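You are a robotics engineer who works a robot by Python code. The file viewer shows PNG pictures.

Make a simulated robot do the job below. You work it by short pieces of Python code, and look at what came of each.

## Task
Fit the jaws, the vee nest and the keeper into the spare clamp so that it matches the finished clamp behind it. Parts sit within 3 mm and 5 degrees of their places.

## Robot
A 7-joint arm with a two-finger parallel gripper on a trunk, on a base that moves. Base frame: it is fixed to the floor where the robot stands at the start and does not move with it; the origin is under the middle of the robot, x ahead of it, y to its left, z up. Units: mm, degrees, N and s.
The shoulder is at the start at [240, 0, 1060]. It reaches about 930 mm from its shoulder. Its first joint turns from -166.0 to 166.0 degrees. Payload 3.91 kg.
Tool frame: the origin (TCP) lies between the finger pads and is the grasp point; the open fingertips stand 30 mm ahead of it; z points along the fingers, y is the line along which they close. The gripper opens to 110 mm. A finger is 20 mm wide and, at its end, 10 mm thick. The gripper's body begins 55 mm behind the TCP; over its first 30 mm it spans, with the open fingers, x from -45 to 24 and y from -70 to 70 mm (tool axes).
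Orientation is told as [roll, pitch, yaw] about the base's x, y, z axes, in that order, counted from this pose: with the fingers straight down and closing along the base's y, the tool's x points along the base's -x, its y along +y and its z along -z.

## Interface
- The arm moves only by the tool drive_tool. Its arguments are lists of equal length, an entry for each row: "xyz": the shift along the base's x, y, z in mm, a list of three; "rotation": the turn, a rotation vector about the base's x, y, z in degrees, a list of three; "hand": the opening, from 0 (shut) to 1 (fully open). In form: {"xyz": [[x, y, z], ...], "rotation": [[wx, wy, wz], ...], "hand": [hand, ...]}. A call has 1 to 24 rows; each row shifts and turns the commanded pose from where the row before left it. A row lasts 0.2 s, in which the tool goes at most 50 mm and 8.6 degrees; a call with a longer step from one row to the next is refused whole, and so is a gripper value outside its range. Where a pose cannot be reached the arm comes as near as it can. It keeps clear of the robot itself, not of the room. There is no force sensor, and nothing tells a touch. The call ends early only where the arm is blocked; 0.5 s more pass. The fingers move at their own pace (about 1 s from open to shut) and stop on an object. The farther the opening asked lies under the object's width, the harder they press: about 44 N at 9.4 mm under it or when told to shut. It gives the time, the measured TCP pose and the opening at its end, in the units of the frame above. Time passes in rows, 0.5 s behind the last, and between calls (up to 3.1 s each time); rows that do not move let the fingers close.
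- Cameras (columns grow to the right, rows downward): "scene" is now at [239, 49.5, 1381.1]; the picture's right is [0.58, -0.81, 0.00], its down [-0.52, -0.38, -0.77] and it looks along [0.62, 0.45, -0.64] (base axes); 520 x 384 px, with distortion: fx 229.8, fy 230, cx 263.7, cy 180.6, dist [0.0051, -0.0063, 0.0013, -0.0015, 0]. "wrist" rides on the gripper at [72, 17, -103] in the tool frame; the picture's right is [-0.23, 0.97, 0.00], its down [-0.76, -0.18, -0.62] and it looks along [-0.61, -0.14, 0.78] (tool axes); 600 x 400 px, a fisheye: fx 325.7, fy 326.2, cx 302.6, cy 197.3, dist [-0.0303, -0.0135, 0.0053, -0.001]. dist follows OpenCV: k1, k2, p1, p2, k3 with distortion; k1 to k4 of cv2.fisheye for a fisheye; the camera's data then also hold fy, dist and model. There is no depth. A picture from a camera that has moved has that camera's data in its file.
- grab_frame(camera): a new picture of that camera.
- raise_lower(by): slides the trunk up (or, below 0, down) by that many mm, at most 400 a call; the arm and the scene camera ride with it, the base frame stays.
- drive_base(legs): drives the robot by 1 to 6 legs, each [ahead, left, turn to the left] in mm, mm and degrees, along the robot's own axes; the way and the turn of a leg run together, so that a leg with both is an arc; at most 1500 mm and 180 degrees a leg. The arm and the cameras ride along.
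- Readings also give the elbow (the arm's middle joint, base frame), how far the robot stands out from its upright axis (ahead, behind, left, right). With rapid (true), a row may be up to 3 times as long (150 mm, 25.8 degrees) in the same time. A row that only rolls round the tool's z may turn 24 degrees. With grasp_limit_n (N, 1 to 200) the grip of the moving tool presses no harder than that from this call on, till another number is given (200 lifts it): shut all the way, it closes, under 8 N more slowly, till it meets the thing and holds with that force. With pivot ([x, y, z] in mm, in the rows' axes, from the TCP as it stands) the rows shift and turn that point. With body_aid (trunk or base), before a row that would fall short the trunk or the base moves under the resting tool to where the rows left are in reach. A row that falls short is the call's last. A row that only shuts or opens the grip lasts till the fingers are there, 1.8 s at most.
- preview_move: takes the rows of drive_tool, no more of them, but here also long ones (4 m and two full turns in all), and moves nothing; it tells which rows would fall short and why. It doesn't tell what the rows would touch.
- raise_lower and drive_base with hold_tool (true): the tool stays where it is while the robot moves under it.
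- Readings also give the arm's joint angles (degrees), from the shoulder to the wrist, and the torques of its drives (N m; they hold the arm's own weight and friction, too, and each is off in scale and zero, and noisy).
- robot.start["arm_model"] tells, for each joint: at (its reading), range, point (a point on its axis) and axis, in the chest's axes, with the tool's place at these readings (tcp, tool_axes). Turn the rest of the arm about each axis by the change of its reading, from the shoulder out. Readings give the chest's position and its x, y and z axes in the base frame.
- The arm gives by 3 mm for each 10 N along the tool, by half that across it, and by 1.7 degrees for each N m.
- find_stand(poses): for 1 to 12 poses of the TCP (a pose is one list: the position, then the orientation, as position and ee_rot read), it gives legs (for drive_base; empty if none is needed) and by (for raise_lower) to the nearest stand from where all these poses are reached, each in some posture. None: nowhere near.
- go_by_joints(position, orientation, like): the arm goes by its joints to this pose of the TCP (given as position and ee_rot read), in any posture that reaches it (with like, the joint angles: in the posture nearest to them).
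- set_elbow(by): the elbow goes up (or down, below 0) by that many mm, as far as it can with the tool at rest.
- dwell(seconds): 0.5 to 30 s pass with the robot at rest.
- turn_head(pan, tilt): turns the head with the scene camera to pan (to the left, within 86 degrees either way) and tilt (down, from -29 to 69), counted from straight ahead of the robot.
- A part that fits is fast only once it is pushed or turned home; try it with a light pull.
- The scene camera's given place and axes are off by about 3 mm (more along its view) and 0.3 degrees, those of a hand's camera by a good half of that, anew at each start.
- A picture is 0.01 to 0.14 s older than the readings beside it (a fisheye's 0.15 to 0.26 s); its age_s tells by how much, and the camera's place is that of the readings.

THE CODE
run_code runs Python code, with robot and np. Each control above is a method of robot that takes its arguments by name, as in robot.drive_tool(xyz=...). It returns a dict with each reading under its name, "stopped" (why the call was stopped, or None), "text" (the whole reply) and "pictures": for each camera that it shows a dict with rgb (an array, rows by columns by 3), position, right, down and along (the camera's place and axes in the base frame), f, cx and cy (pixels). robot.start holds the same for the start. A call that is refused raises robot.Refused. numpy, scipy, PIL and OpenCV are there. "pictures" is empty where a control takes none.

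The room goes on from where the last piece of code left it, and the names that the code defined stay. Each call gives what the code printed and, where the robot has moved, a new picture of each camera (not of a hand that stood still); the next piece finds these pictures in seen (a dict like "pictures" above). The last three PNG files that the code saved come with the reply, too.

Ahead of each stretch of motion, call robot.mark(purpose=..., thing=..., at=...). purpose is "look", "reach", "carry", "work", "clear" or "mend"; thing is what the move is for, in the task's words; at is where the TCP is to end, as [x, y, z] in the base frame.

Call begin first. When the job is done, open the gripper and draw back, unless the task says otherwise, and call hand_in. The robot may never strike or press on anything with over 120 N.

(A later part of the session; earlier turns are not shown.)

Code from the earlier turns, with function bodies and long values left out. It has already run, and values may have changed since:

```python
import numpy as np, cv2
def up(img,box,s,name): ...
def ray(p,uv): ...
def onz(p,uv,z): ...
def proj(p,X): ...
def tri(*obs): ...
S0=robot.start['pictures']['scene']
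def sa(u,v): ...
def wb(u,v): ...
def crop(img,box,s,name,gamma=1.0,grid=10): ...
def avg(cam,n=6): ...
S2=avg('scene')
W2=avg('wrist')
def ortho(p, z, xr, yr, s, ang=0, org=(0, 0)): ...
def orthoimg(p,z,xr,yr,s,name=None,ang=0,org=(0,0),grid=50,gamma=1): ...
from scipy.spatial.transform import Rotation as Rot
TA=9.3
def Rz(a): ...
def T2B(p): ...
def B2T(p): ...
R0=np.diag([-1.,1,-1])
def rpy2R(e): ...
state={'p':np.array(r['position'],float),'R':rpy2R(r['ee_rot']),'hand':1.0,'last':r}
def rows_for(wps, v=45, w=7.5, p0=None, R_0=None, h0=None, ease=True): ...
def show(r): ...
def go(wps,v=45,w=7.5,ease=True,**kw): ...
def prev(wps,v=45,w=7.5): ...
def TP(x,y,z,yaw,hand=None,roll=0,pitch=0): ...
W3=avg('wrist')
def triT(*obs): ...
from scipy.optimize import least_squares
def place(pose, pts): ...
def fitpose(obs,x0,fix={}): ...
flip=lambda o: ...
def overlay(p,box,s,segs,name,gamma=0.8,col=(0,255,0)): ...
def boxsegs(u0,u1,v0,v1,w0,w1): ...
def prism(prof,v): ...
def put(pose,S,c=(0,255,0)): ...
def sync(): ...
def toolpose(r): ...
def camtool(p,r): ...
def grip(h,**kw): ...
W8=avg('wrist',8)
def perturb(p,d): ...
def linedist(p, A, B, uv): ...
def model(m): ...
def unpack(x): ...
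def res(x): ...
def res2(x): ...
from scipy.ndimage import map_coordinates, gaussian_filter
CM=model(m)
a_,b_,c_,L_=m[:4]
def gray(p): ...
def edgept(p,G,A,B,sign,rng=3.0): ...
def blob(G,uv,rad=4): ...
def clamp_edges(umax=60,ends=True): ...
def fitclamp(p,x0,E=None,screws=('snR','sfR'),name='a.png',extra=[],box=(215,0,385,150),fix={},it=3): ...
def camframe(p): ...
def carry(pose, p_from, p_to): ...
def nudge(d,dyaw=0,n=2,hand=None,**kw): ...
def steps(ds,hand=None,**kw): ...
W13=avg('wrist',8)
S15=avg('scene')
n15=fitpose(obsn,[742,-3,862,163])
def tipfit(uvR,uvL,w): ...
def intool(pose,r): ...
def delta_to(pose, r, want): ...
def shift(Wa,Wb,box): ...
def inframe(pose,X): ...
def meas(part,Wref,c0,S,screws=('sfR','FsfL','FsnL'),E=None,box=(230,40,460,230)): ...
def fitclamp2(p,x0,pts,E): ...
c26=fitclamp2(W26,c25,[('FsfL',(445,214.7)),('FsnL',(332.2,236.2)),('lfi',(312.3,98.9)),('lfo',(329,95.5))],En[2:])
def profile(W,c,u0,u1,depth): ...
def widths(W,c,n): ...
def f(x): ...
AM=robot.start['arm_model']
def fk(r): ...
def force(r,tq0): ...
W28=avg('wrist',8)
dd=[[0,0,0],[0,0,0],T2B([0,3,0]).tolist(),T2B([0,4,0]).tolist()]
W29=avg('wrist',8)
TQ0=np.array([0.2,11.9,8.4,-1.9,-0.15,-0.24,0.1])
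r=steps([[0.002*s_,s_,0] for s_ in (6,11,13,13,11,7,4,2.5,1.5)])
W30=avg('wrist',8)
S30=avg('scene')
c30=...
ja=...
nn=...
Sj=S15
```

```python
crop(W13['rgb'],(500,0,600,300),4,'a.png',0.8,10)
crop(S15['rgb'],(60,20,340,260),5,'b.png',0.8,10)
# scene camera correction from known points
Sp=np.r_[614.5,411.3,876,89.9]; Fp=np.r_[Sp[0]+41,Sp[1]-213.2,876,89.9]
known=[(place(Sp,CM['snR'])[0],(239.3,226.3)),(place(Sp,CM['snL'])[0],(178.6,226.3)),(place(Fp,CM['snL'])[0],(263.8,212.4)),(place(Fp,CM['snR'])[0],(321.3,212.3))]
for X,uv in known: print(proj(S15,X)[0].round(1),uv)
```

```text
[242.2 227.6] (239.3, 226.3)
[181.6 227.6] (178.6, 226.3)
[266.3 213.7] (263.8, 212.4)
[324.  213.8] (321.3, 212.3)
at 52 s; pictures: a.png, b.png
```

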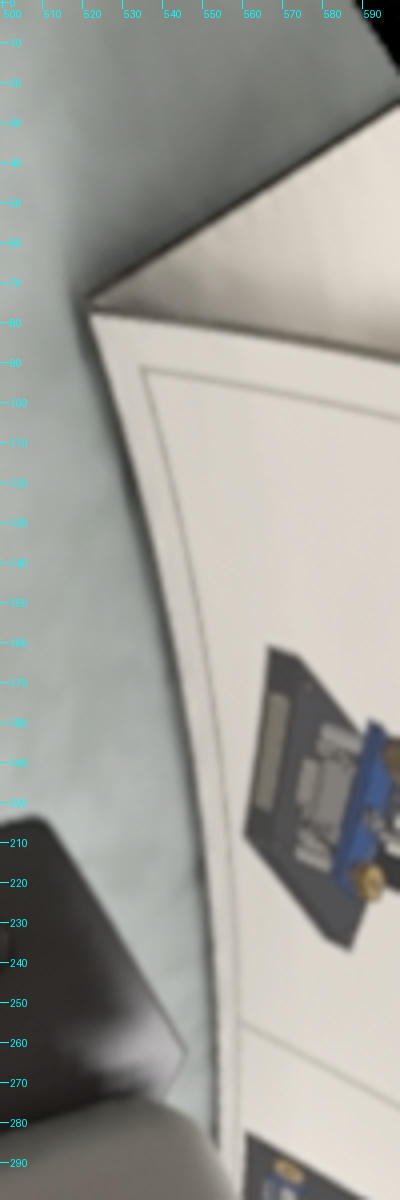

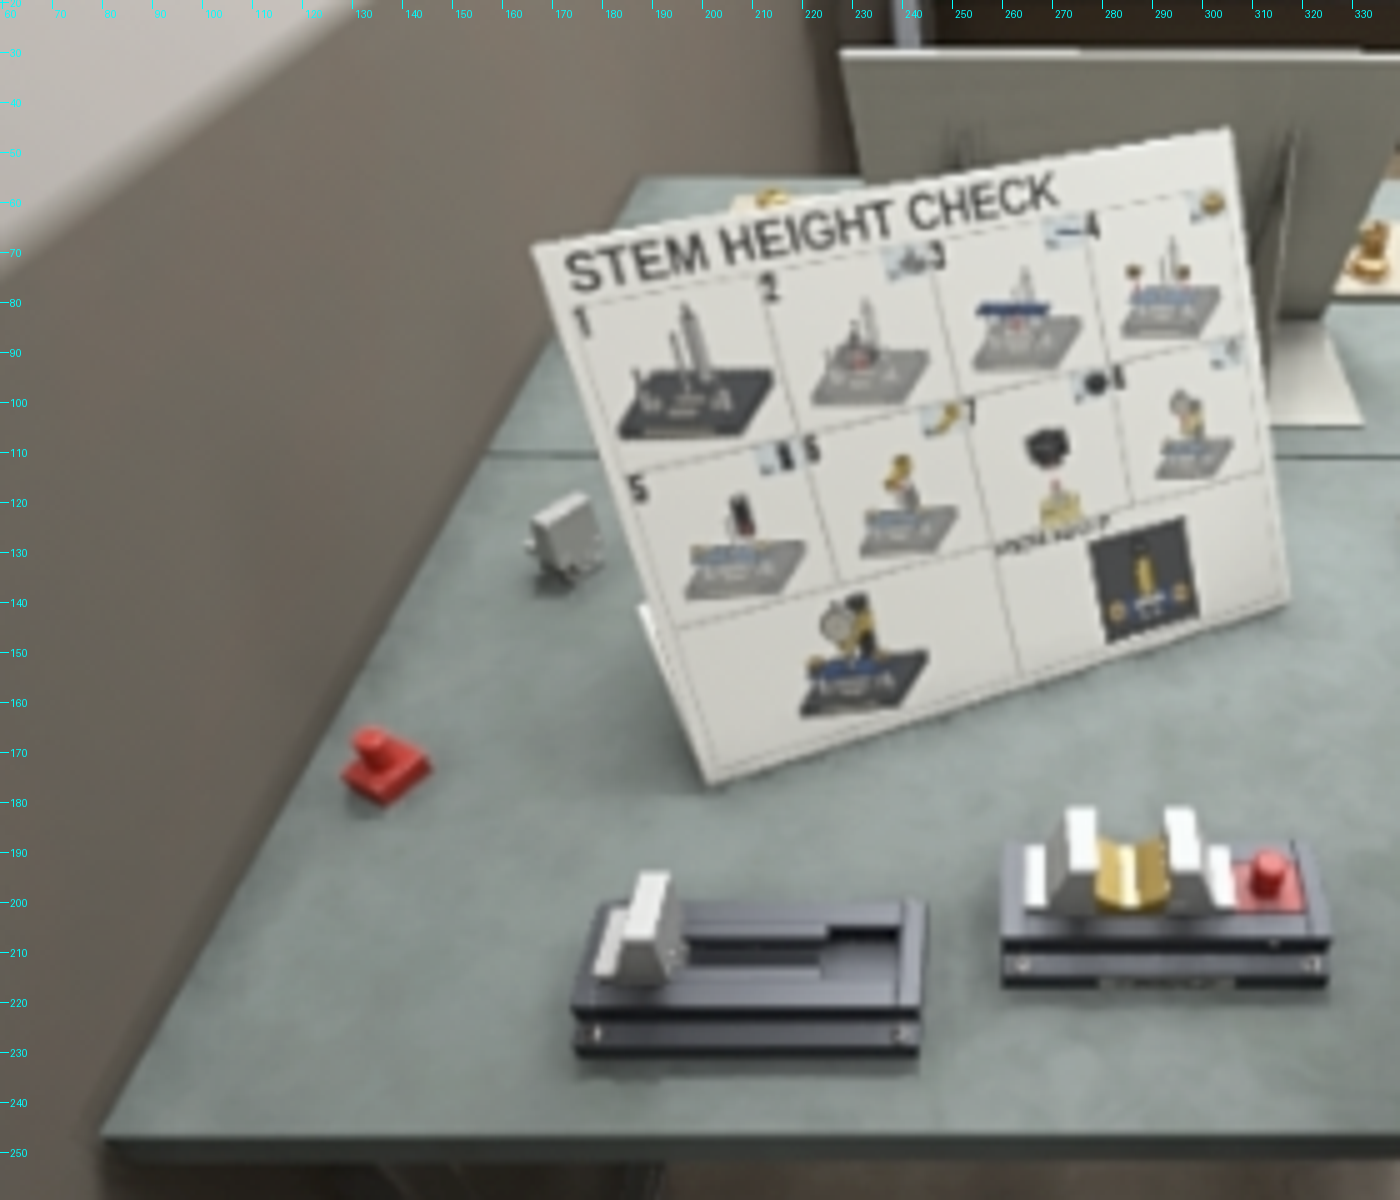

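```python
known2=known+[(place(n15,(0,0,9.5))[0],(376.5,174.3))]
s=least_squares(lambda d: np.r_[np.concatenate([proj(perturb(S15,d),X)[0]-uv for X,uv in known2])/0.3,d[:3]/3,d[3:]/0.4],np.zeros(6)); dS=s.x; print(dS.round(2),(s.fun[:10]*.3).round(1))
Sc=perturb(S15,dS); ZT=847.5
TT=lambda uv,z: B2T(onz(Sc,uv,z)).round(1)
print('card BL',TT((201,176.7),ZT),B2T(onz(W13,(521.3,76),ZT)).round(1),B2T(onz(W3,(431,162),ZT)).round(1))
print('card BR',TT((317.7,140.3),ZT),' base back-left',TT((187,140.7),ZT+2))
print('table left edge',TT((80,246.5),ZT),TT((118,178),ZT),TT((156.5,110.5),ZT),B2T(onz(W3,[(570.5,275),(584,240)],ZT)).round(1), B2T(onz(W2,[(524.5,44.5),(522,130)],ZT)).round(1))
BL=TT((201,176.7),ZT);BR=TT((317.7,140.3),ZT); e=(BR-BL)/np.linalg.norm(BR-BL); print('len',np.linalg.norm(BR-BL),e)
nb=np.array([-e[1],e[0],0]); 
f=lambda x: np.r_[proj(Sc,T2B(BL+nb*x[0]+[0,0,x[1]]))[0]-(165.6,68.7),proj(Sc,T2B(BR+nb*x[0]+[0,0,x[1]]))[0]-(305.5,44.8)]
s=least_squares(f,[100,280]); print(s.x,s.fun,nb); TL=BL+nb*s.x[0]+[0,0,s.x[1]];TR=BR+nb*s.x[0]+[0,0,s.x[1]]; print('TL',TL,'TR',TR)
ob=[(Sc,(-4,20,40),(165.8,123.2)),(Sc,(-18,20,40),(168.7,125.3)),(Sc,(-18,-20,40),(177.6,119)),(Sc,(-4,-20,40),(174.7,117.5)),(Sc,(18,20,10),(163.7,128)),(Sc,(-18,20,2),(171.8,133.8)),
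(W3,(-18,20,40),(557.5,264)),(W3,(-4,20,40),(563.3,264.7)),(W3,(18,20,10),(561.7,249.3)),(W3,(-18,20,2),(546.3,243.5)),(W3,(18,20,2),(558.5,245.3))]
j2=fitpose(ob,[975,680,862.5,45],fix={2:862.5})
print('keeper top corners',TT((127.5,174.5),ZT+15),TT((135,178),ZT+15),TT((144,170.3),ZT+15),'knob',TT((133.3,167.3),ZT+39))
```

```text
[ 4.46 -6.94 -3.62  0.02  0.43  0.07] [ 0.2 -0.1 -0.1 -0.1  0.1 -0.1  0.7  0.1 -0.7  0.2]
card BL [756.3 522.  847.5] [753.9 518.7 847.5] [765.7 501.3 847.5]
card BR [932.6 136.2 847.5]  base back-left [928.1 602.4 849.5]
table left edge [529.2 771.8 847.5] [751.5 773.8 847.5] [1128.1  773.2  847.5] [[1124.2  760.   847.5]
 [1020.7  761.9  847.5]] [[530.9 765.5 847.5]
 [671.1 770.7 847.5]]
len 424.17370262664804 [ 0.41563161 -0.90953305  0.        ]
[150.70048099 265.54856201] [-0.24634961  0.15192806  0.00545873 -0.08212465] [0.90953305 0.41563161 0.        ]
TL [ 893.36706759  584.63588392 1113.04856201] TR [1069.66706759  198.83588392 1113.04856201]
pose [976.18 656.46 862.5   56.03] rms 0.89 [ 1.3  0.1  1.2 -0.7  1.1  0.1  1.3  0.3  2.   0.3  1.4 -0.2  1.1  0.2
  0.5 -0.3  0.8 -0.2  0.6  0.2  1.6 -0.1]
keeper top corners [752.  738.5 862.5] [737.7 710.7 862.5] [769.4 695.1 862.5] knob [758.5 713.4 886.5]
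at 52 s; pictures: none, as the robot has not moved
```

```python
def wall_line(S,cols):
    G=gaussian_filter(gray(S),1); out=[]
    for u in cols:
        g=-np.gradient(G[:150,u]); i=np.argmax(g); 
        if 1<i<148:
            dlt=(g[i-1]-g[i+1])/(2*(g[i-1]-2*g[i]+g[i+1])); d=B2T(ray(S,(u,i+dlt))[0]); out.append(d[2]/d[1])
    return np.array(out)
k0=wall_line(S0,range(10,280,30)); k1=wall_line(Sc,range(10,120,15)); print(k0.round(4),k1.round(4))
o0=B2T(S0['position']);o1=B2T(Sc['position']); a0=np.median(k0);a1=np.median(k1)
Y=(o1[2]-o0[2]+a0*o0[1]-a1*o1[1])/(a0-a1); print('wall y',Y,'h',o0[2]+a0*(Y-o0[1]))
# hand outline over scene pictures
def toolsegs(r,S,c=(0,255,0)):
    t,R=toolpose(r); return [(t+R@np.array(a,float),t+R@np.array(b,float),c) for a,b in S]
r2={'position':[415.2,532.0,1131.6],'ee_rot':[-0.1,0,9.3]}
def circ(x,y,z,rad,n=16): 
    P=[(x+rad*np.cos(a),y+rad*np.sin(a),z) for a in np.linspace(0,2*np.pi,n+1)]; return list(zip(P[:-1],P[1:]))
HB=boxsegs(-45,24,-70,70,-85,-55)
overlay(perturb(S2,dS),(20,0,260,210),6,toolsegs(r2,HB)+toolsegs(r2,circ(0,0,-135,45)+circ(0,0,-205,55),(255,0,0))+toolsegs(r2,boxsegs(70,74,15,19,-105,-101),(255,255,0)),'a.png',0.7)
overlay(S0,(240,0,420,260),5,toolsegs(robot.start,HB)+toolsegs(robot.start,circ(0,0,-135,45)+circ(0,0,-205,55),(255,0,0))+toolsegs(robot.start,boxsegs(70,74,15,19,-105,-101),(255,255,0)),'b.png',0.7)
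r30=state['last']
overlay(perturb(S30,dS),(130,85,270,235),9,toolsegs(r30,HB)+toolsegs(r30,circ(0,0,-135,45)+circ(0,0,-205,55),(255,0,0))+toolsegs(r30,boxsegs(70,74,15,19,-105,-101),(255,255,0)),'c.png',0.7)
```

```text
[-0.2863 -0.2862 -0.2881 -0.2886 -0.2902 -0.2902 -0.2901 -0.6627 -0.8533] [-0.4839 -0.4801 -0.4897 -0.4849 -0.4861 -0.4907 -0.491  -0.4917]
wall y 729.5385727327051 h 1172.4613842981337
at 52 s; pictures: a.png, b.png, c.png
```

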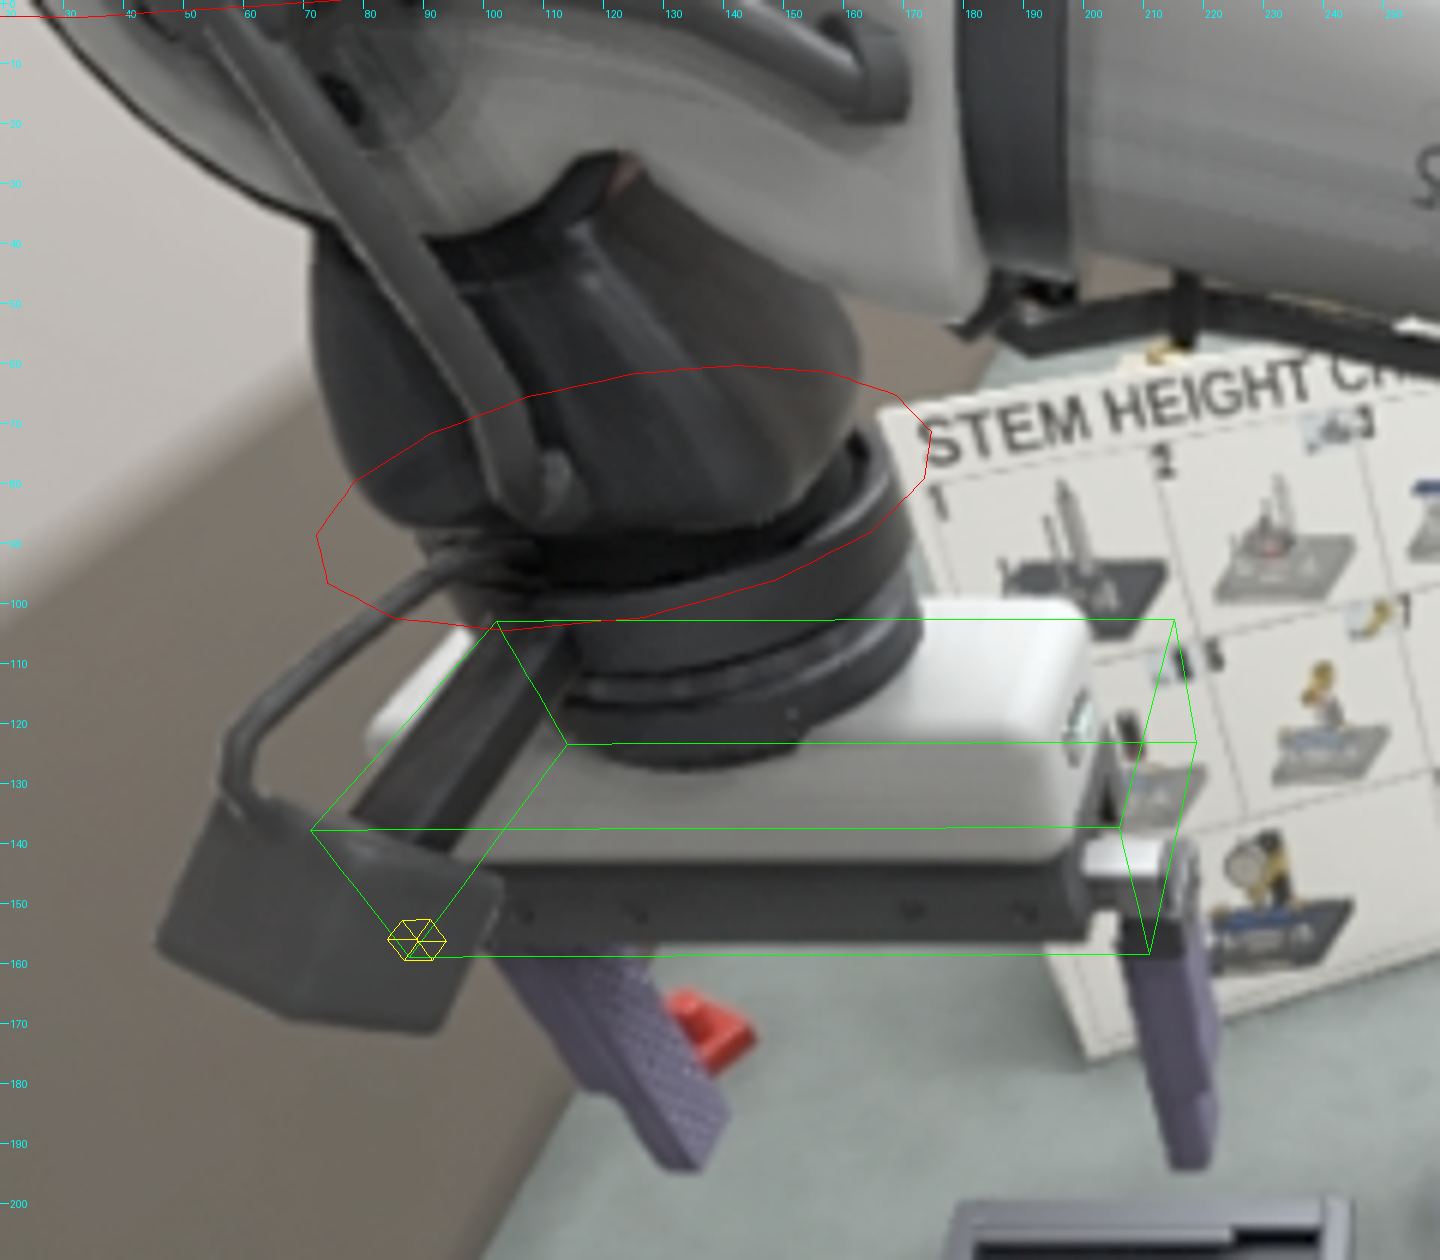

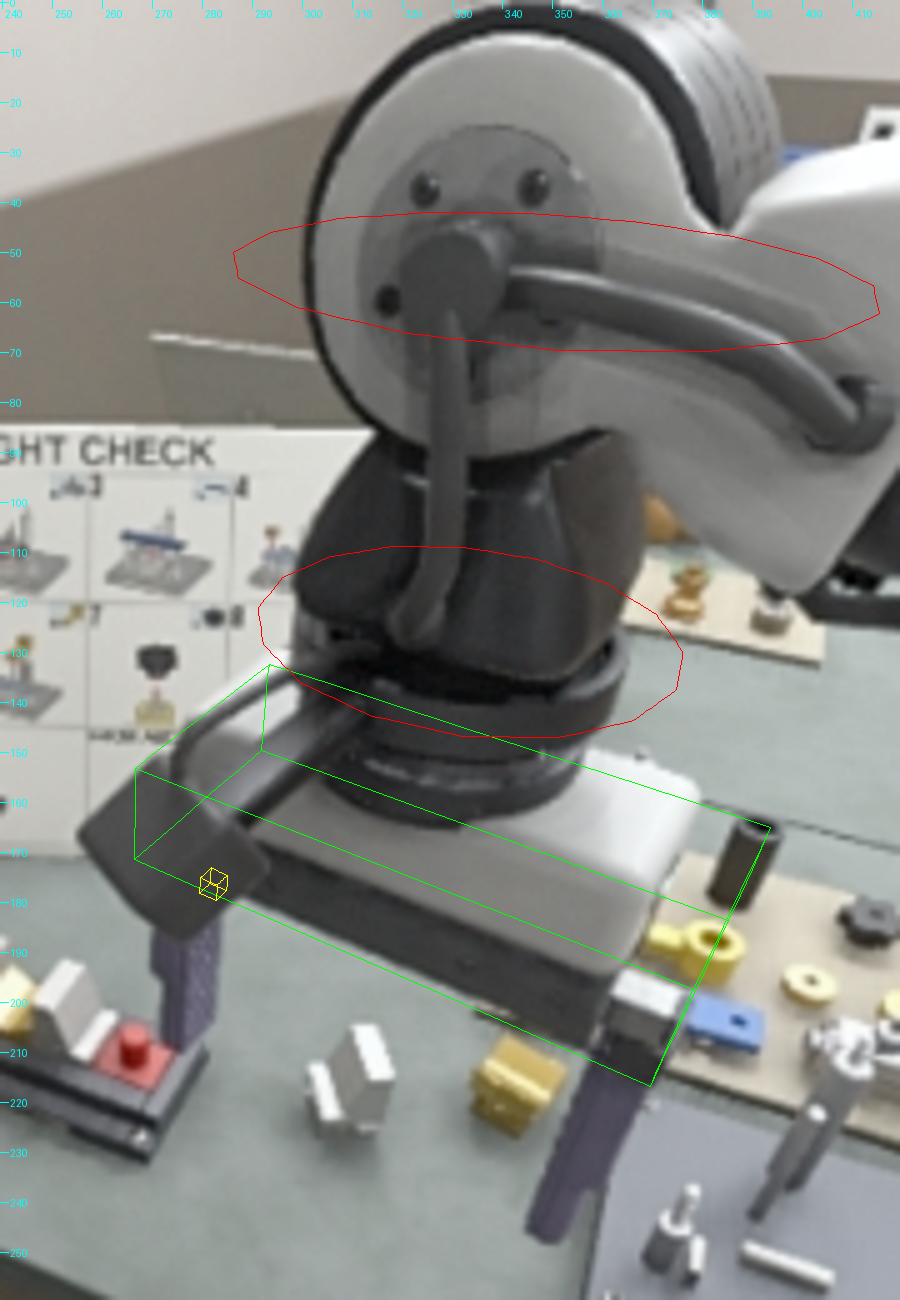

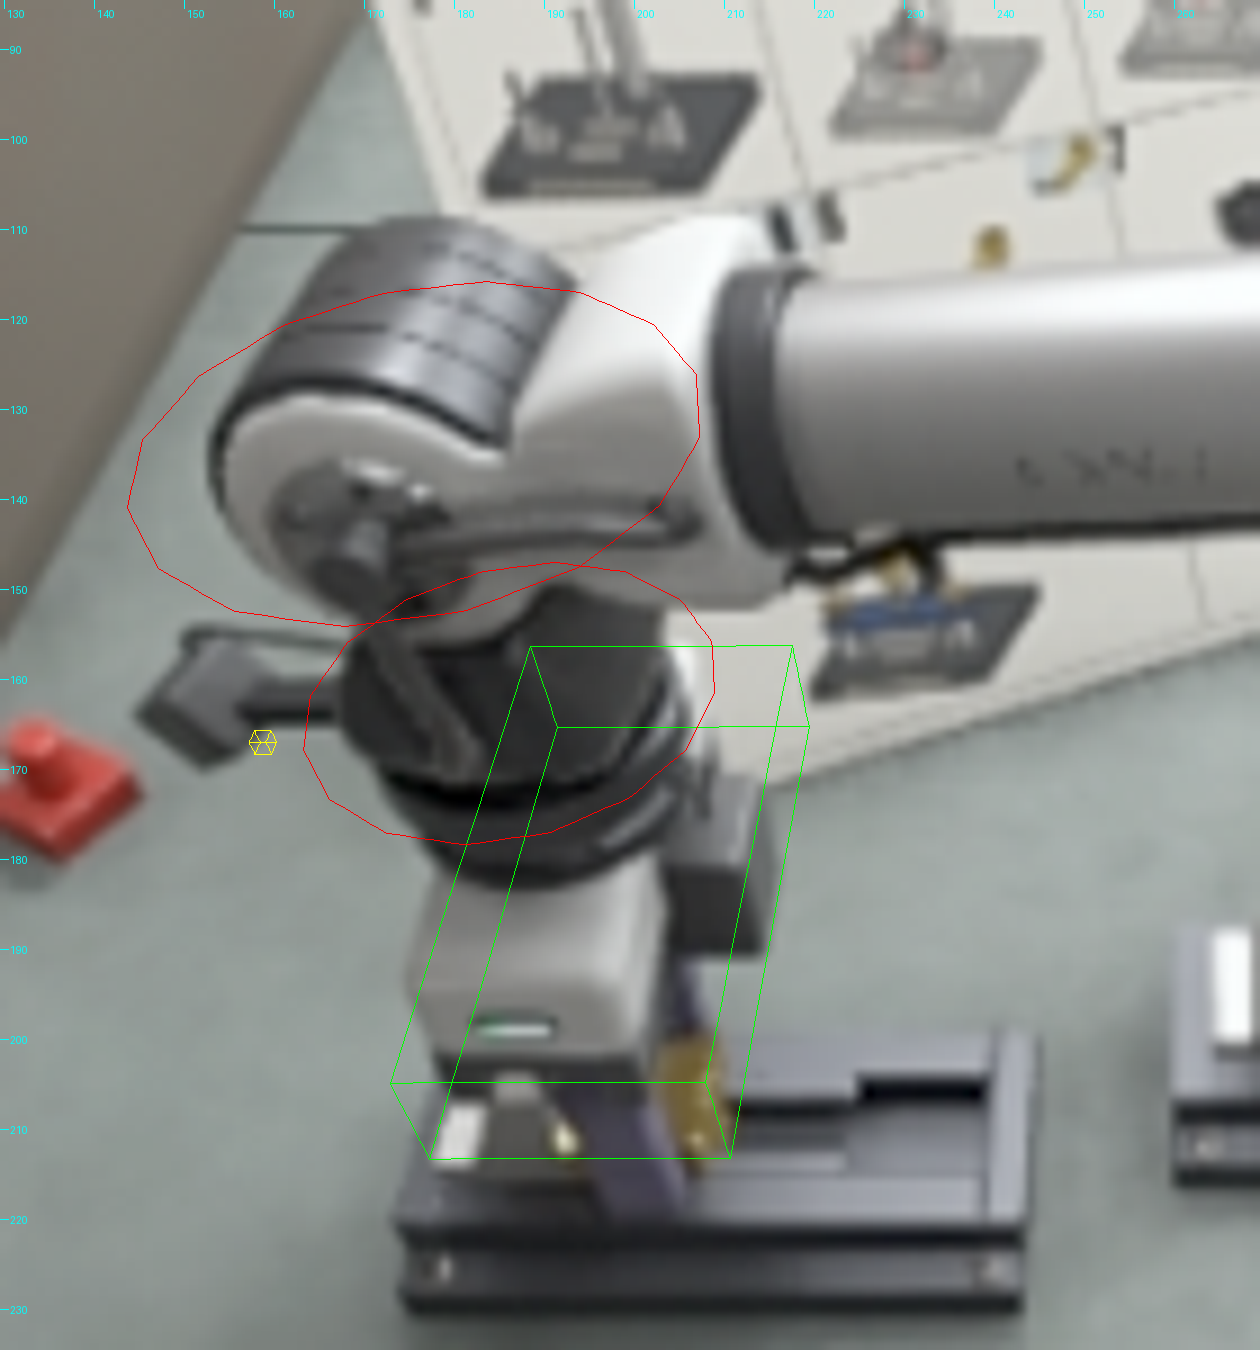

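```python
crop(W8['rgb'],(0,0,220,400),3,'a.png',0.7,20)
print('feet',B2T(onz(W8,[(128,126),(98,55)],10)).round(0), triT((W8,(128,126)),(W13,(135,152))),triT((W8,(98,55)),(W13,(102,79))))
print('base',B2T([*r30['robot x, y, heading'][:2],0]),r30['robot x, y, heading'],r30['stands out'],r30['trunk travel left (down, up)'],B2T(r30['chest position']))
def PZ(x,y,z,yaw,roll=0,pitch=0): return T2B([x,y,z]).round(1).tolist()+[roll,pitch,yaw+TA]
print(robot.find_stand(poses=[PZ(972,650,898,56)])['text'])
print(robot.find_stand(poses=[PZ(972,650,898,56),PZ(972,660,980,56),PZ(615,420,912,-90),PZ(760,715,900,0)])['text'])
```

```text
feet [[-132.  177.   10.]
 [-125.  491.   10.]] (array([-108. ,  187.7,   46.4]), [2.1, 2.1]) (array([-175.8,  492.9,  -54.5]), [3.2, 3.2])
base [ 26.46610613 337.35729609   0.        ] [-28.4, 337.2, 9.5] [643.0, 340.0, 340.0, 340.0] [-575.0, 107.0] [ 167.36455499  334.55067738 1059.6       ]
legs: [[225.0, 0.0, 0.0]]
by: 0.0
legs: [[300.0, -75.0, 0.0], [0.0, 0.0, 15.0]]
by: -200.0
at 52 s; pictures: scene, wrist, a.png
```

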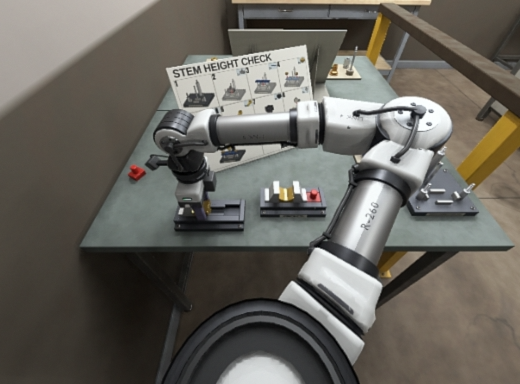

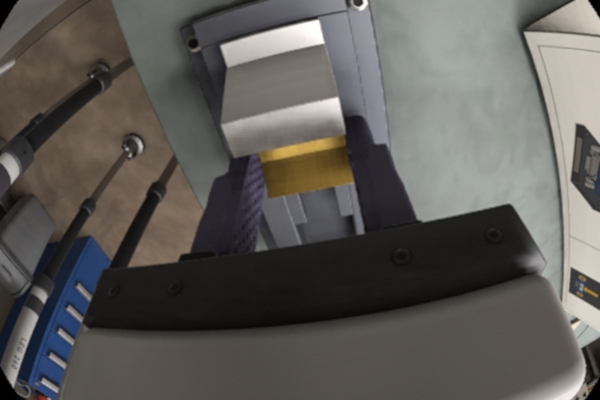

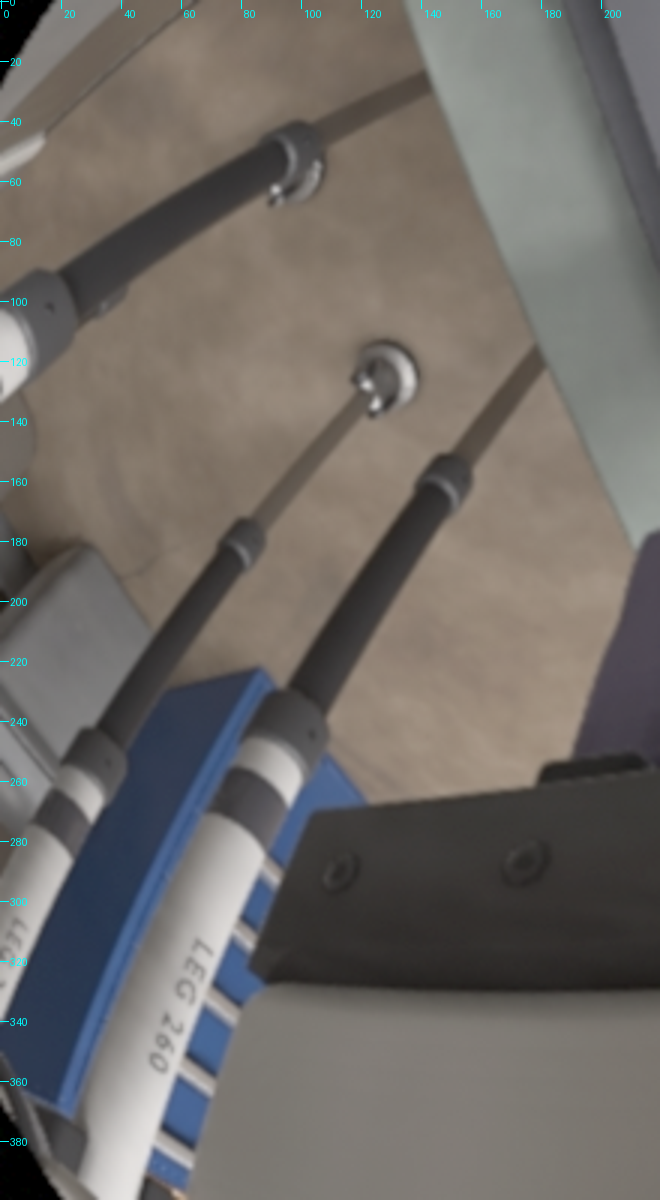

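```python
AP=np.array(AM['point']);AX=np.array(AM['axis']);AX/=np.linalg.norm(AX,axis=1,keepdims=True);AT=np.array(AM['at']);RG=np.array(AM['range'])
TAX=np.array(AM['tool_axes']).T
def fkq(q,stand):
    bx,by,h,dz=stand; Cx=Rz(h); c=np.array([bx,by,1059.6+dz])+Cx@[140.9,-2,0]
    Rm=np.eye(3);t=np.zeros(3);P=[];A=[]
    for i in range(7):
        p=Rm@AP[i]+t;a=Rm@AX[i];P.append(Cx@p+c);A.append(Cx@a)
        Q=Rot.from_rotvec(np.radians(q[i]-AT[i])*a).as_matrix();Rm=Q@Rm;t=Q@(t-p)+p
    return np.array(P),np.array(A),Cx@(Rm@np.array(AM['tcp'])+t)+c,Cx@Rm@TAX
def ik(pos,R,stand,q3,q0):
    def f(x):
        q=np.insert(x,2,q3);P,A,t,Rt=fkq(q,stand)
        return np.r_[(t-pos),np.degrees(Rot.from_matrix(Rt@R.T).as_rotvec())*3]
    lo=np.delete(RG[:,0],2);hi=np.delete(RG[:,1],2)
    s=least_squares(f,np.clip(np.delete(q0,2),lo+.1,hi-.1),bounds=(lo,hi),max_nfev=40)
    return np.insert(s.x,2,q3),np.abs(s.fun).max()
cBL=np.array([755,521,847.5]);cTL=np.array([893,585,1113.]);cE=np.array([0.4156,-0.9095,0]);cU=(cTL-cBL)/np.linalg.norm(cTL-cBL);cH=np.linalg.norm(cTL-cBL)
def dcard(X):
    d=X-cBL;a=np.clip(d@cE,0,424);b=np.clip(d@cU,0,cH);return np.linalg.norm(d-a[:,None]*cE-b[:,None]*cU,axis=1)
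def spheres(P,A,t,R):
    S=[]
    for f in np.linspace(0,1,8): S.append((P[1]+f*(P[3]-P[1]),58,'upper'))
    for f in np.linspace(0,1,16): S.append((P[3]+f*(P[5]-P[3]),45 if f>.3 else 58,'fore'))
    for s in(-18,18): S.append((P[5]+s*A[5],42,'wrist'))
    for z in(-170,-135,-115): S.append((t+R@[0,0,z],40,'flange'))
    for y in(-42,0,42):
        for z in(-70,-85): S.append((t+R@[0,y,z],29,'body'))
    S.append((t+R@[-25,0,-75],28,'block'));S.append((t+R@[82,20,-115],28,'cam'))
    return S
def clear(q,stand):
    S=spheres(*fkq(q,stand));X=np.array([s[0] for s in S]);rad=np.array([s[1] for s in S])
    dc=dcard(X)-rad;dw=768-X[:,1]-rad
    return round(dc.min()),S[dc.argmin()][2],round(dw.min()),S[dw.argmin()][2]
P,A,t,Rt=fkq(np.array(r30['joint angles']),(26.5,337.4,0.2,0)); print(t,B2T(r30['position']),P[3],B2T(r30['elbow']))
G2=np.array([976,656,862.5+42])+(-6)*np.array([np.cos(np.radians(56)),np.sin(np.radians(56)),0]); RG2=Rz(56)@R0; print(G2)
for stand in [(150,410,0,100),(175,415,0,100),(150,410,15,100),(150,410,30,100),(175,415,15,100),(175,415,15,0),(120,410,20,100)]:
    q=np.array([0,100,-60,60,-70,90,-120.]); out=[]
    for q3 in(-80,-60,-40,-20,0,20,40):
        q,e=ik(G2,RG2,stand,q3,q)
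        if e<1: out.append((q3,clear(q,stand),q.round().astype(int).tolist()))
    print(stand); [print('   ',o) for o in out]
```

```text
[614.44888934 485.43755769 911.22937282] [614.40735517 482.85622282 910.5       ] [ 549.76144919  132.7194967  1158.09152568] [ 547.78460844  131.70710974 1159.2       ]
[972.64484258 651.02577456 904.5       ]
(150, 410, 0, 100)
(175, 415, 0, 100)
(150, 410, 15, 100)
(150, 410, 30, 100)
(175, 415, 15, 100)
(175, 415, 15, 0)
(120, 410, 20, 100)
at 52 s; pictures: none, as the robot has not moved
```

```python
stand=(150,410,15,100)
for q0 in ([0,100,-60,60,-70,90,-120.],[0,100,-60,60,-70,90,120.],[0,100,-60,60,-70,90,0.]):
    q,e=ik(G2,RG2,stand,-60,np.array(q0)); print(q.round(),e)
```

```text
[  30.   62.  -60.   79. -126.  109. -172.] 43.535500220161936
[  29.   64.  -60.   74. -125.  108.  171.] 6.669328339165075e-13
[  30.   62.  -60.   79. -126.  109. -172.] 43.53551676300396
at 52 s; pictures: none, as the robot has not moved
```

```python
RG2=Rz(-124)@R0
for stand in [(150,410,0,100),(150,410,15,100),(150,410,15,0),(120,410,15,100),(120,410,25,100),(150,410,30,100)]:
    q=np.array([20,80,-80,60,-100,90,0.]); out=[]
    for q3 in(-80,-60,-40,-30,-20,-10,0,20):
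        q,e=ik(G2,RG2,stand,q3,q)
        if e<1: out.append((q3,clear(q,stand),q.round().astype(int).tolist(),fkq(q,stand)[0][3].round().tolist()))
    print(stand); [print('   ',o) for o in out]
    for y in (417,455):
        q=np.array([70,105,-85,135,-75,85,150.]); 
        for q3 in(-90,-75,-60):
            q,e=ik(np.array([615,y,918.]),Rz(90)@R0,stand,q3,q); print('      clamp',y,q.round().astype(int).tolist(),round(e,1),fkq(q,stand)[0][3].round().tolist())
```

```text
(150, 410, 0, 100)
    (-80, (-43, 'fore', 32, 'cam'), [11, 78, -80, 69, -105, 95, 0], [744.0, 372.0, 1089.0])
    (-60, (-38, 'fore', 32, 'cam'), [7, 66, -60, 69, -125, 106, -5], [728.0, 398.0, 1028.0])
    (-40, (-43, 'fore', 32, 'cam'), [-1, 57, -40, 69, -144, 114, -14], [708.0, 437.0, 987.0])
      clamp 417 [74, 62, -90, 147, -98, 115, 163] 22.0 [515.0, 113.0, 991.0]
      clamp 417 [73, 61, -75, 147, -86, 115, 163] 61.6 [517.0, 113.0, 993.0]
      clamp 417 [71, 58, -60, 147, -77, 115, 163] 117.0 [520.0, 120.0, 983.0]
      clamp 455 [64, 62, -90, 147, -99, 115, 172] 19.6 [561.0, 138.0, 989.0]
      clamp 455 [63, 61, -75, 147, -87, 115, 172] 60.9 [564.0, 138.0, 992.0]
      clamp 455 [62, 57, -60, 147, -78, 115, 172] 116.0 [564.0, 146.0, 980.0]
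(150, 410, 15, 100)
    (-80, (-41, 'fore', 32, 'cam'), [34, 77, -80, 74, -106, 96, -4], [727.0, 387.0, 1083.0])
    (-60, (-38, 'fore', 32, 'cam'), [29, 64, -60, 74, -125, 108, -9], [712.0, 418.0, 1018.0])
      clamp 417 [104, 62, -90, 147, -101, 115, 147] 14.8 [426.0, 155.0, 988.0]
      clamp 417 [103, 60, -75, 147, -89, 115, 146] 59.8 [427.0, 155.0, 989.0]
      clamp 417 [102, 57, -60, 147, -79, 115, 147] 114.6 [432.0, 162.0, 976.0]
      clamp 455 [95, 62, -90, 147, -100, 115, 157] 18.0 [476.0, 165.0, 990.0]
      clamp 455 [94, 61, -75, 147, -88, 115, 156] 60.5 [477.0, 165.0, 991.0]
      clamp 455 [93, 57, -60, 147, -78, 115, 156] 115.6 [480.0, 172.0, 979.0]
(150, 410, 15, 0)
    (-80, (-42, 'fore', 32, 'cam'), [34, 88, -80, 74, -94, 99, -2], [734.0, 384.0, 1055.0])
    (-60, (-42, 'fore', 32, 'cam'), [29, 75, -60, 74, -115, 113, -6], [732.0, 413.0, 983.0])
      clamp 417 [104, 124, -90, 147, -64, 64, 140] 19.3 [423.0, 172.0, 1261.0]
      clamp 417 [101, 89, -75, 147, -74, 100, 153] 12.5 [445.0, 114.0, 1060.0]
      clamp 417 [97, 71, -60, 147, -71, 115, 156] 37.4 [463.0, 131.0, 962.0]
      clamp 455 [95, 124, -90, 147, -63, 65, 149] 18.9 [470.0, 183.0, 1261.0]
      clamp 455 [91, 89, -75, 147, -73, 100, 162] 15.5 [501.0, 128.0, 1061.0]
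      clamp 455 [88, 72, -60, 147, -70, 115, 166] 38.1 [516.0, 148.0, 964.0]
(120, 410, 15, 100)
    (-80, (-36, 'fore', 32, 'cam'), [30, 79, -80, 64, -105, 94, -9], [704.0, 410.0, 1094.0])
    (-60, (-45, 'fore', 32, 'cam'), [26, 68, -60, 64, -124, 105, -14], [692.0, 434.0, 1038.0])
    (-40, (-31, 'fore', 32, 'cam'), [19, 60, -40, 64, -143, 112, -21], [678.0, 472.0, 1001.0])
    (-30, (-25, 'fore', 32, 'cam'), [14, 57, -30, 64, -153, 115, -26], [671.0, 492.0, 988.0])
      clamp 417 [102, 62, -90, 147, -106, 114, 147] 1.2 [405.0, 156.0, 989.0]
      clamp 417 [101, 58, -75, 146, -94, 115, 145] 54.9 [408.0, 163.0, 978.0]
      clamp 417 [100, 53, -60, 147, -86, 115, 144] 109.0 [409.0, 175.0, 959.0]
      clamp 455 [94, 61, -90, 147, -105, 114, 155] 3.6 [449.0, 167.0, 987.0]
      clamp 455 [93, 59, -75, 147, -93, 115, 154] 56.6 [449.0, 172.0, 980.0]
      clamp 455 [92, 54, -60, 147, -84, 115, 153] 110.0 [451.0, 183.0, 962.0]
(120, 410, 25, 100)
    (-80, (-35, 'fore', 32, 'cam'), [43, 79, -80, 63, -105, 94, -13], [686.0, 431.0, 1096.0])
    (-60, (-36, 'fore', 32, 'cam'), [39, 68, -60, 63, -124, 104, -18], [677.0, 455.0, 1041.0])
    (-40, (-23, 'fore', 32, 'cam'), [32, 60, -40, 63, -143, 111, -25], [665.0, 492.0, 1004.0])
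    (-30, (-15, 'fore', 32, 'cam'), [28, 57, -30, 63, -153, 114, -29], [660.0, 513.0, 992.0])
      clamp 417 [117, 67, -90, 143, -104, 109, 139] 0.0 [365.0, 179.0, 1017.0]
      clamp 417 [116, 56, -75, 141, -98, 115, 134] 45.3 [367.0, 205.0, 967.0]
      clamp 417 [115, 46, -60, 141, -95, 115, 128] 89.1 [370.0, 240.0, 920.0]
      clamp 455 [110, 65, -90, 145, -105, 111, 147] 0.0 [400.0, 189.0, 1005.0]
      clamp 455 [110, 57, -75, 143, -96, 115, 143] 49.5 [401.0, 208.0, 971.0]
      clamp 455 [109, 50, -60, 145, -90, 115, 141] 103.5 [398.0, 226.0, 944.0]
(150, 410, 30, 100)
    (-80, (-37, 'fore', 32, 'cam'), [54, 77, -80, 71, -105, 95, -11], [696.0, 419.0, 1087.0])
    (-60, (-39, 'fore', 32, 'cam'), [49, 65, -60, 71, -125, 107, -16], [685.0, 449.0, 1024.0])
    (-40, (-25, 'fore', 32, 'cam'), [41, 56, -40, 71, -144, 115, -25], [673.0, 492.0, 983.0])
      clamp 417 [128, 64, -90, 145, -105, 111, 135] 0.0 [349.0, 203.0, 1002.0]
      clamp 417 [127, 57, -75, 143, -96, 115, 131] 50.5 [354.0, 219.0, 972.0]
      clamp 417 [127, 52, -60, 147, -89, 115, 130] 106.0 [354.0, 234.0, 950.0]
      clamp 455 [121, 62, -90, 147, -106, 114, 142] 1.8 [387.0, 211.0, 988.0]
      clamp 455 [121, 58, -75, 146, -94, 115, 140] 55.4 [389.0, 217.0, 978.0]
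      clamp 455 [120, 54, -60, 147, -85, 115, 140] 109.3 [392.0, 229.0, 960.0]
at 52 s; pictures: none, as the robot has not moved
```

```python
for stand in [(150,410,0,100),(150,410,15,100),(120,410,15,100),(120,410,25,100),(150,410,30,100),(110,410,35,100),(150,410,45,100)]:
    q=np.array([20,90,-90,60,-90,90,0.]); out=[]
    for q3 in(-110,-125,-135,-145):
        q,e=ik(G2,RG2,stand,q3,q)
        if e<1: out.append((q3,clear(q,stand),q.round().astype(int).tolist(),fkq(q,stand)[0][3].round().tolist()))
    print(stand); [print('   ',o) for o in out]
```

```text
(150, 410, 0, 100)
    (-110, (-20, 'fore', 32, 'cam'), [10, 98, -110, 69, -75, 74, 0], [750.0, 380.0, 1197.0])
    (-125, (-9, 'fore', 32, 'cam'), [5, 106, -125, 69, -60, 66, -4], [743.0, 405.0, 1242.0])
    (-135, (-3, 'fore', 32, 'cam'), [1, 111, -135, 69, -49, 61, -8], [736.0, 426.0, 1266.0])
    (-145, (2, 'fore', 32, 'cam'), [-4, 115, -145, 69, -39, 57, -13], [728.0, 449.0, 1284.0])
(150, 410, 15, 100)
    (-110, (-20, 'fore', 32, 'cam'), [32, 99, -110, 74, -75, 74, -3], [734.0, 395.0, 1202.0])
    (-125, (-7, 'fore', 32, 'cam'), [27, 108, -125, 74, -60, 64, -8], [730.0, 423.0, 1251.0])
    (-135, (0, 'fore', 32, 'cam'), [23, 113, -135, 74, -50, 59, -12], [725.0, 447.0, 1276.0])
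    (-145, (6, 'fore', 32, 'cam'), [18, 117, -145, 74, -39, 55, -17], [719.0, 472.0, 1295.0])
(120, 410, 15, 100)
    (-110, (-24, 'fore', 32, 'cam'), [29, 97, -110, 64, -75, 75, -9], [710.0, 417.0, 1191.0])
    (-125, (-13, 'fore', 32, 'cam'), [25, 105, -125, 64, -59, 67, -12], [706.0, 440.0, 1232.0])
    (-135, (-6, 'fore', 32, 'cam'), [21, 109, -135, 64, -49, 63, -16], [702.0, 459.0, 1254.0])
    (-145, (0, 'fore', 32, 'cam'), [17, 113, -145, 64, -38, 59, -20], [697.0, 481.0, 1271.0])
(120, 410, 25, 100)
    (-110, (-24, 'fore', 32, 'cam'), [42, 97, -110, 63, -74, 76, -13], [692.0, 437.0, 1190.0])
    (-125, (-12, 'fore', 32, 'cam'), [38, 104, -125, 63, -59, 68, -17], [690.0, 459.0, 1230.0])
    (-135, (-5, 'fore', 32, 'cam'), [34, 109, -135, 63, -49, 63, -20], [688.0, 479.0, 1251.0])
    (-145, (2, 'fore', 32, 'cam'), [30, 112, -145, 63, -38, 60, -25], [684.0, 500.0, 1268.0])
(150, 410, 30, 100)
    (-110, (-22, 'fore', 32, 'cam'), [52, 98, -110, 71, -75, 74, -10], [704.0, 426.0, 1199.0])
    (-125, (-9, 'fore', 32, 'cam'), [47, 107, -125, 71, -60, 65, -14], [703.0, 453.0, 1246.0])
    (-135, (-1, 'fore', 32, 'cam'), [43, 112, -135, 71, -49, 60, -18], [700.0, 475.0, 1270.0])
    (-145, (6, 'fore', 32, 'cam'), [38, 115, -145, 71, -39, 56, -23], [697.0, 500.0, 1288.0])
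(110, 410, 35, 100)
    (-110, (-20, 'fore', 32, 'cam'), [51, 95, -110, 54, -74, 77, -21], [663.0, 478.0, 1180.0])
    (-125, (-11, 'fore', 32, 'cam'), [48, 102, -125, 54, -58, 70, -24], [663.0, 495.0, 1212.0])
    (-135, (-4, 'fore', 32, 'cam'), [45, 105, -135, 54, -48, 67, -27], [662.0, 511.0, 1230.0])
    (-145, (2, 'fore', 32, 'cam'), [41, 108, -145, 54, -37, 64, -31], [660.0, 529.0, 1244.0])
(150, 410, 45, 100)
    (-110, (-19, 'fore', 32, 'cam'), [67, 96, -110, 61, -74, 76, -20], [667.0, 474.0, 1187.0])
    (-125, (-8, 'fore', 32, 'cam'), [63, 104, -125, 61, -59, 68, -24], [667.0, 495.0, 1226.0])
    (-135, (-1, 'fore', 32, 'cam'), [60, 108, -135, 61, -48, 64, -27], [667.0, 514.0, 1246.0])
    (-145, (6, 'fore', 32, 'cam'), [56, 111, -145, 61, -38, 61, -32], [666.0, 535.0, 1262.0])
at 52 s; pictures: none, as the robot has not moved
```

```python
def spheres(P,A,t,R):
    S=[]
    for f in np.linspace(0,1,8): S.append((P[1]+f*(P[3]-P[1]),58,'upper'))
    for f in np.linspace(0,1,37): S.append((P[3]+f*(P[5]-P[3]),55 if f<.42 else (29 if f<.82 else 42),'fore'))
    for s in(-18,18): S.append((P[5]+s*A[5],42,'wrist'))
    for z in(-170,-135,-115): S.append((t+R@[0,0,z],40,'flange'))
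    for y in(-42,0,42):
        for z in(-70,-85): S.append((t+R@[0,y,z],29,'body'))
    S.append((t+R@[-25,0,-75],28,'block'));S.append((t+R@[82,20,-115],28,'cam'))
    return S
G2[2]=862.5+44
for stand in [(150,337,0,100),(150,400,0,100),(150,400,12,100),(165,400,12,100),(150,400,12,0)]:
    q=np.array([20,90,-90,60,-90,90,0.]); out=[]
    for q3 in(-125,-135,-145):
        q,e=ik(G2,RG2,stand,q3,q)
        if e<1: out.append((q3,clear(q,stand),q.round().astype(int).tolist(),fkq(q,stand)[0][3].round().tolist()))
    print(stand); [print('   ',o) for o in out]
for stand in [(40,400,12,100),(60,400,12,100),(40,400,12,0)]:
    print(stand)
    for y in (417,455):
        q=np.array([70,105,-85,135,-75,85,150.]); 
        for q3 in(-105,-95,-85):
            q,e=ik(np.array([615,y,920.]),Rz(90)@R0,stand,q3,q); print('      clamp',y,q.round().astype(int).tolist(),round(e,1),fkq(q,stand)[0][3].round().tolist())
```

```text
(150, 337, 0, 100)
    (-125, (3, 'fore', 32, 'cam'), [-5, 103, -125, 58, -59, 69, -3], [742.0, 395.0, 1222.0])
    (-135, (8, 'fore', 32, 'cam'), [-8, 107, -135, 58, -48, 65, -6], [735.0, 411.0, 1241.0])
    (-145, (11, 'fore', 32, 'cam'), [-12, 110, -145, 58, -38, 62, -10], [727.0, 429.0, 1256.0])
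(150, 400, 0, 100)
    (-125, (8, 'fore', 32, 'cam'), [4, 106, -125, 68, -59, 66, -4], [743.0, 403.0, 1241.0])
    (-135, (13, 'fore', 32, 'cam'), [0, 111, -135, 68, -49, 61, -7], [736.0, 424.0, 1264.0])
    (-145, (15, 'fore', 32, 'cam'), [-5, 114, -145, 68, -38, 57, -12], [728.0, 446.0, 1282.0])
(150, 400, 12, 100)
    (-125, (10, 'fore', 32, 'cam'), [22, 108, -125, 72, -60, 65, -6], [735.0, 416.0, 1250.0])
    (-135, (14, 'fore', 32, 'cam'), [18, 113, -135, 72, -49, 59, -10], [729.0, 439.0, 1274.0])
    (-145, (17, 'fore', 32, 'cam'), [13, 116, -145, 72, -39, 55, -15], [722.0, 464.0, 1293.0])
(165, 400, 12, 100)
    (-125, (12, 'fore', 32, 'cam'), [23, 109, -125, 77, -60, 63, -4], [747.0, 410.0, 1258.0])
    (-135, (16, 'fore', 32, 'cam'), [19, 114, -135, 77, -50, 58, -8], [740.0, 434.0, 1284.0])
    (-145, (19, 'fore', 32, 'cam'), [13, 118, -145, 77, -39, 53, -13], [733.0, 460.0, 1304.0])
(150, 400, 12, 0)
    (-125, (-2, 'fore', 32, 'cam'), [22, 118, -125, 72, -50, 70, -10], [713.0, 420.0, 1212.0])
    (-135, (4, 'fore', 32, 'cam'), [18, 123, -135, 72, -41, 66, -14], [704.0, 442.0, 1233.0])
(40, 400, 12, 100)
      clamp 417 [81, 109, -105, 135, -86, 66, 153] 0.0 [431.0, 140.0, 1268.0]
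      clamp 417 [85, 87, -95, 135, -96, 89, 152] 0.0 [416.0, 115.0, 1137.0]
      clamp 417 [85, 63, -85, 135, -107, 112, 148] 0.0 [405.0, 150.0, 1000.0]
      clamp 455 [75, 109, -105, 135, -86, 66, 159] 0.0 [464.0, 159.0, 1268.0]
      clamp 455 [79, 87, -95, 135, -96, 89, 159] 0.0 [451.0, 133.0, 1137.0]
      clamp 455 [79, 63, -85, 135, -107, 112, 154] 0.0 [437.0, 166.0, 999.0]
(60, 400, 12, 100)
      clamp 417 [83, 110, -105, 138, -87, 66, 154] 0.0 [441.0, 136.0, 1273.0]
      clamp 417 [87, 86, -95, 138, -97, 90, 153] 0.0 [423.0, 111.0, 1130.0]
      clamp 417 [87, 60, -85, 138, -108, 115, 148] 0.0 [411.0, 154.0, 983.0]
      clamp 455 [76, 110, -105, 139, -87, 65, 161] 0.0 [476.0, 156.0, 1273.0]
      clamp 455 [80, 86, -95, 139, -97, 90, 160] 0.0 [461.0, 128.0, 1130.0]
      clamp 455 [80, 60, -85, 138, -108, 115, 155] 0.4 [444.0, 170.0, 982.0]
(40, 400, 12, 0)
      clamp 417 [77, 124, -105, 126, -59, 65, 137] 37.7 [437.0, 188.0, 1253.0]
      clamp 417 [85, 124, -95, 132, -65, 65, 142] 8.5 [399.0, 172.0, 1258.0]
      clamp 417 [86, 107, -85, 134, -75, 82, 149] 0.0 [403.0, 126.0, 1165.0]
      clamp 455 [70, 124, -105, 126, -59, 65, 143] 38.1 [464.0, 207.0, 1253.0]
      clamp 455 [78, 124, -95, 133, -65, 65, 148] 8.9 [429.0, 187.0, 1258.0]
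      clamp 455 [80, 107, -85, 134, -74, 82, 156] 0.0 [437.0, 143.0, 1167.0]
at 52 s; pictures: none, as the robot has not moved
```

```python
robot.mark(purpose="clear",thing="vee nest",at=T2B([600,465,985]).tolist())
dd=T2B([0,-3,0.5])
r=robot.drive_tool(xyz=[dd.tolist(),[0,0,0]],rotation=[[0,0,0]]*2,hand=[0,0.56]); state.update(p=state['p']+dd,hand=0.56,last=r); show(r)
pT=B2T(state['p'])
r=go([TP(pT[0],pT[1],955,-90,0.58),TP(600,465,985,-136,0.62)],v=35,w=8)
W31=avg('wrist',6); S31=avg('scene',6)
robot.mark(purpose="reach",thing="second jaw (stand nearer, trunk up to pass over the card)",at=T2B([695,645,1085]).tolist())
r=robot.raise_lower(by=100); state['last']=r; sync(); show(r)
r=robot.drive_base(legs=[[139,48,12]]); state['last']=r; sync(); show(r); print(r['text'])
print('base',B2T([*r['robot x, y, heading'][:2],0]))
W32=avg('wrist',6); S32=avg('scene',6); r32=r
crop(S32['rgb'],(0,0,520,384),2,'a.png',0.8,50)
crop(W32['rgb'],(0,0,600,300),3,'b.png',0.8,20)
```

```text
t 53.2 pos [528.1, 576.3, 910.6] T [614.3 483.4 910.6] rot [0.0, 0.2, -80.7] w 61.8 stopped None
  err(T) meas-cmd [ 0.51 -0.62  0.4 ] joints [42.2, 105.5, -88.0, 127.7, -76.5, 81.9, -5.1] elbowT [ 549.  131. 1154.] tq [0.76, 11.71, 8.57, -1.61, -0.07, -0.25, 0.03]
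t 55.5 pos [519.2, 555.1, 986.5] T [602.1 463.9 986.5] rot [0.4, 0.2, -126.8] w 67.6 stopped None
  err(T) meas-cmd [ 2.08 -1.1   1.5 ] joints [47.1, 108.5, -76.2, 127.9, -67.5, 89.1, 39.1] elbowT [ 522.  113. 1186.] tq [-0.07, 12.13, 7.68, -3.12, -0.07, -0.22, 0.01]
t 57.2 pos [519.0, 555.5, 1085.8] T [ 601.9  464.3 1085.8] rot [0.4, 0.2, -126.8] w 67.6 stopped None
  err(T) meas-cmd [0. 0. 0.] joints [47.0, 108.3, -76.3, 127.9, -67.7, 89.2, 39.1] elbowT [ 524.  109. 1284.] tq [0.63, 11.97, 8.08, -3.21, 0.04, -0.1, 0.03]
t 58.9 pos [581.2, 747.3, 1085.3] T [ 694.3  643.6 1085.3] rot [0.4, 0.0, -114.6] w 67.6 stopped None
  err(T) meas-cmd [0. 0. 0.] joints [46.9, 108.4, -76.4, 127.8, -67.5, 89.3, 39.0] elbowT [ 690.  284. 1284.] tq [0.25, 11.27, 8.03, -3.11, -0.07, -0.17, 0.0]
t: 58.9
position: [581.2, 747.3, 1085.3]
ee_rot: [0.4, 0.0, -114.6]
width: 67.6
joint angles: [46.9, 108.4, -76.4, 127.8, -67.5, 89.3, 39.0]
joint torques: [0.25, 11.27, 8.03, -3.11, -0.07, -0.17, 0.0]
elbow: [635.4, 391.5, 1284.5]
trunk travel left (down, up): [-677.0, 6.0]
robot x, y, heading: [90.8, 413.7, 21.3]
stands out: [665.0, 340.0, 340.0, 340.0]
chest position: [223.8, 469.7, 1161.5]
chest axes: [[0.9311, 0.3648, -0.0006], [-0.3648, 0.9311, -0.0003], [0.0004, 0.0005, 1.0]]
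head pan, tilt: [0.0, 48.1]
base [156.46199984 393.58858292   0.        ]
at 59 s; pictures: scene, wrist, a.png, b.png
```

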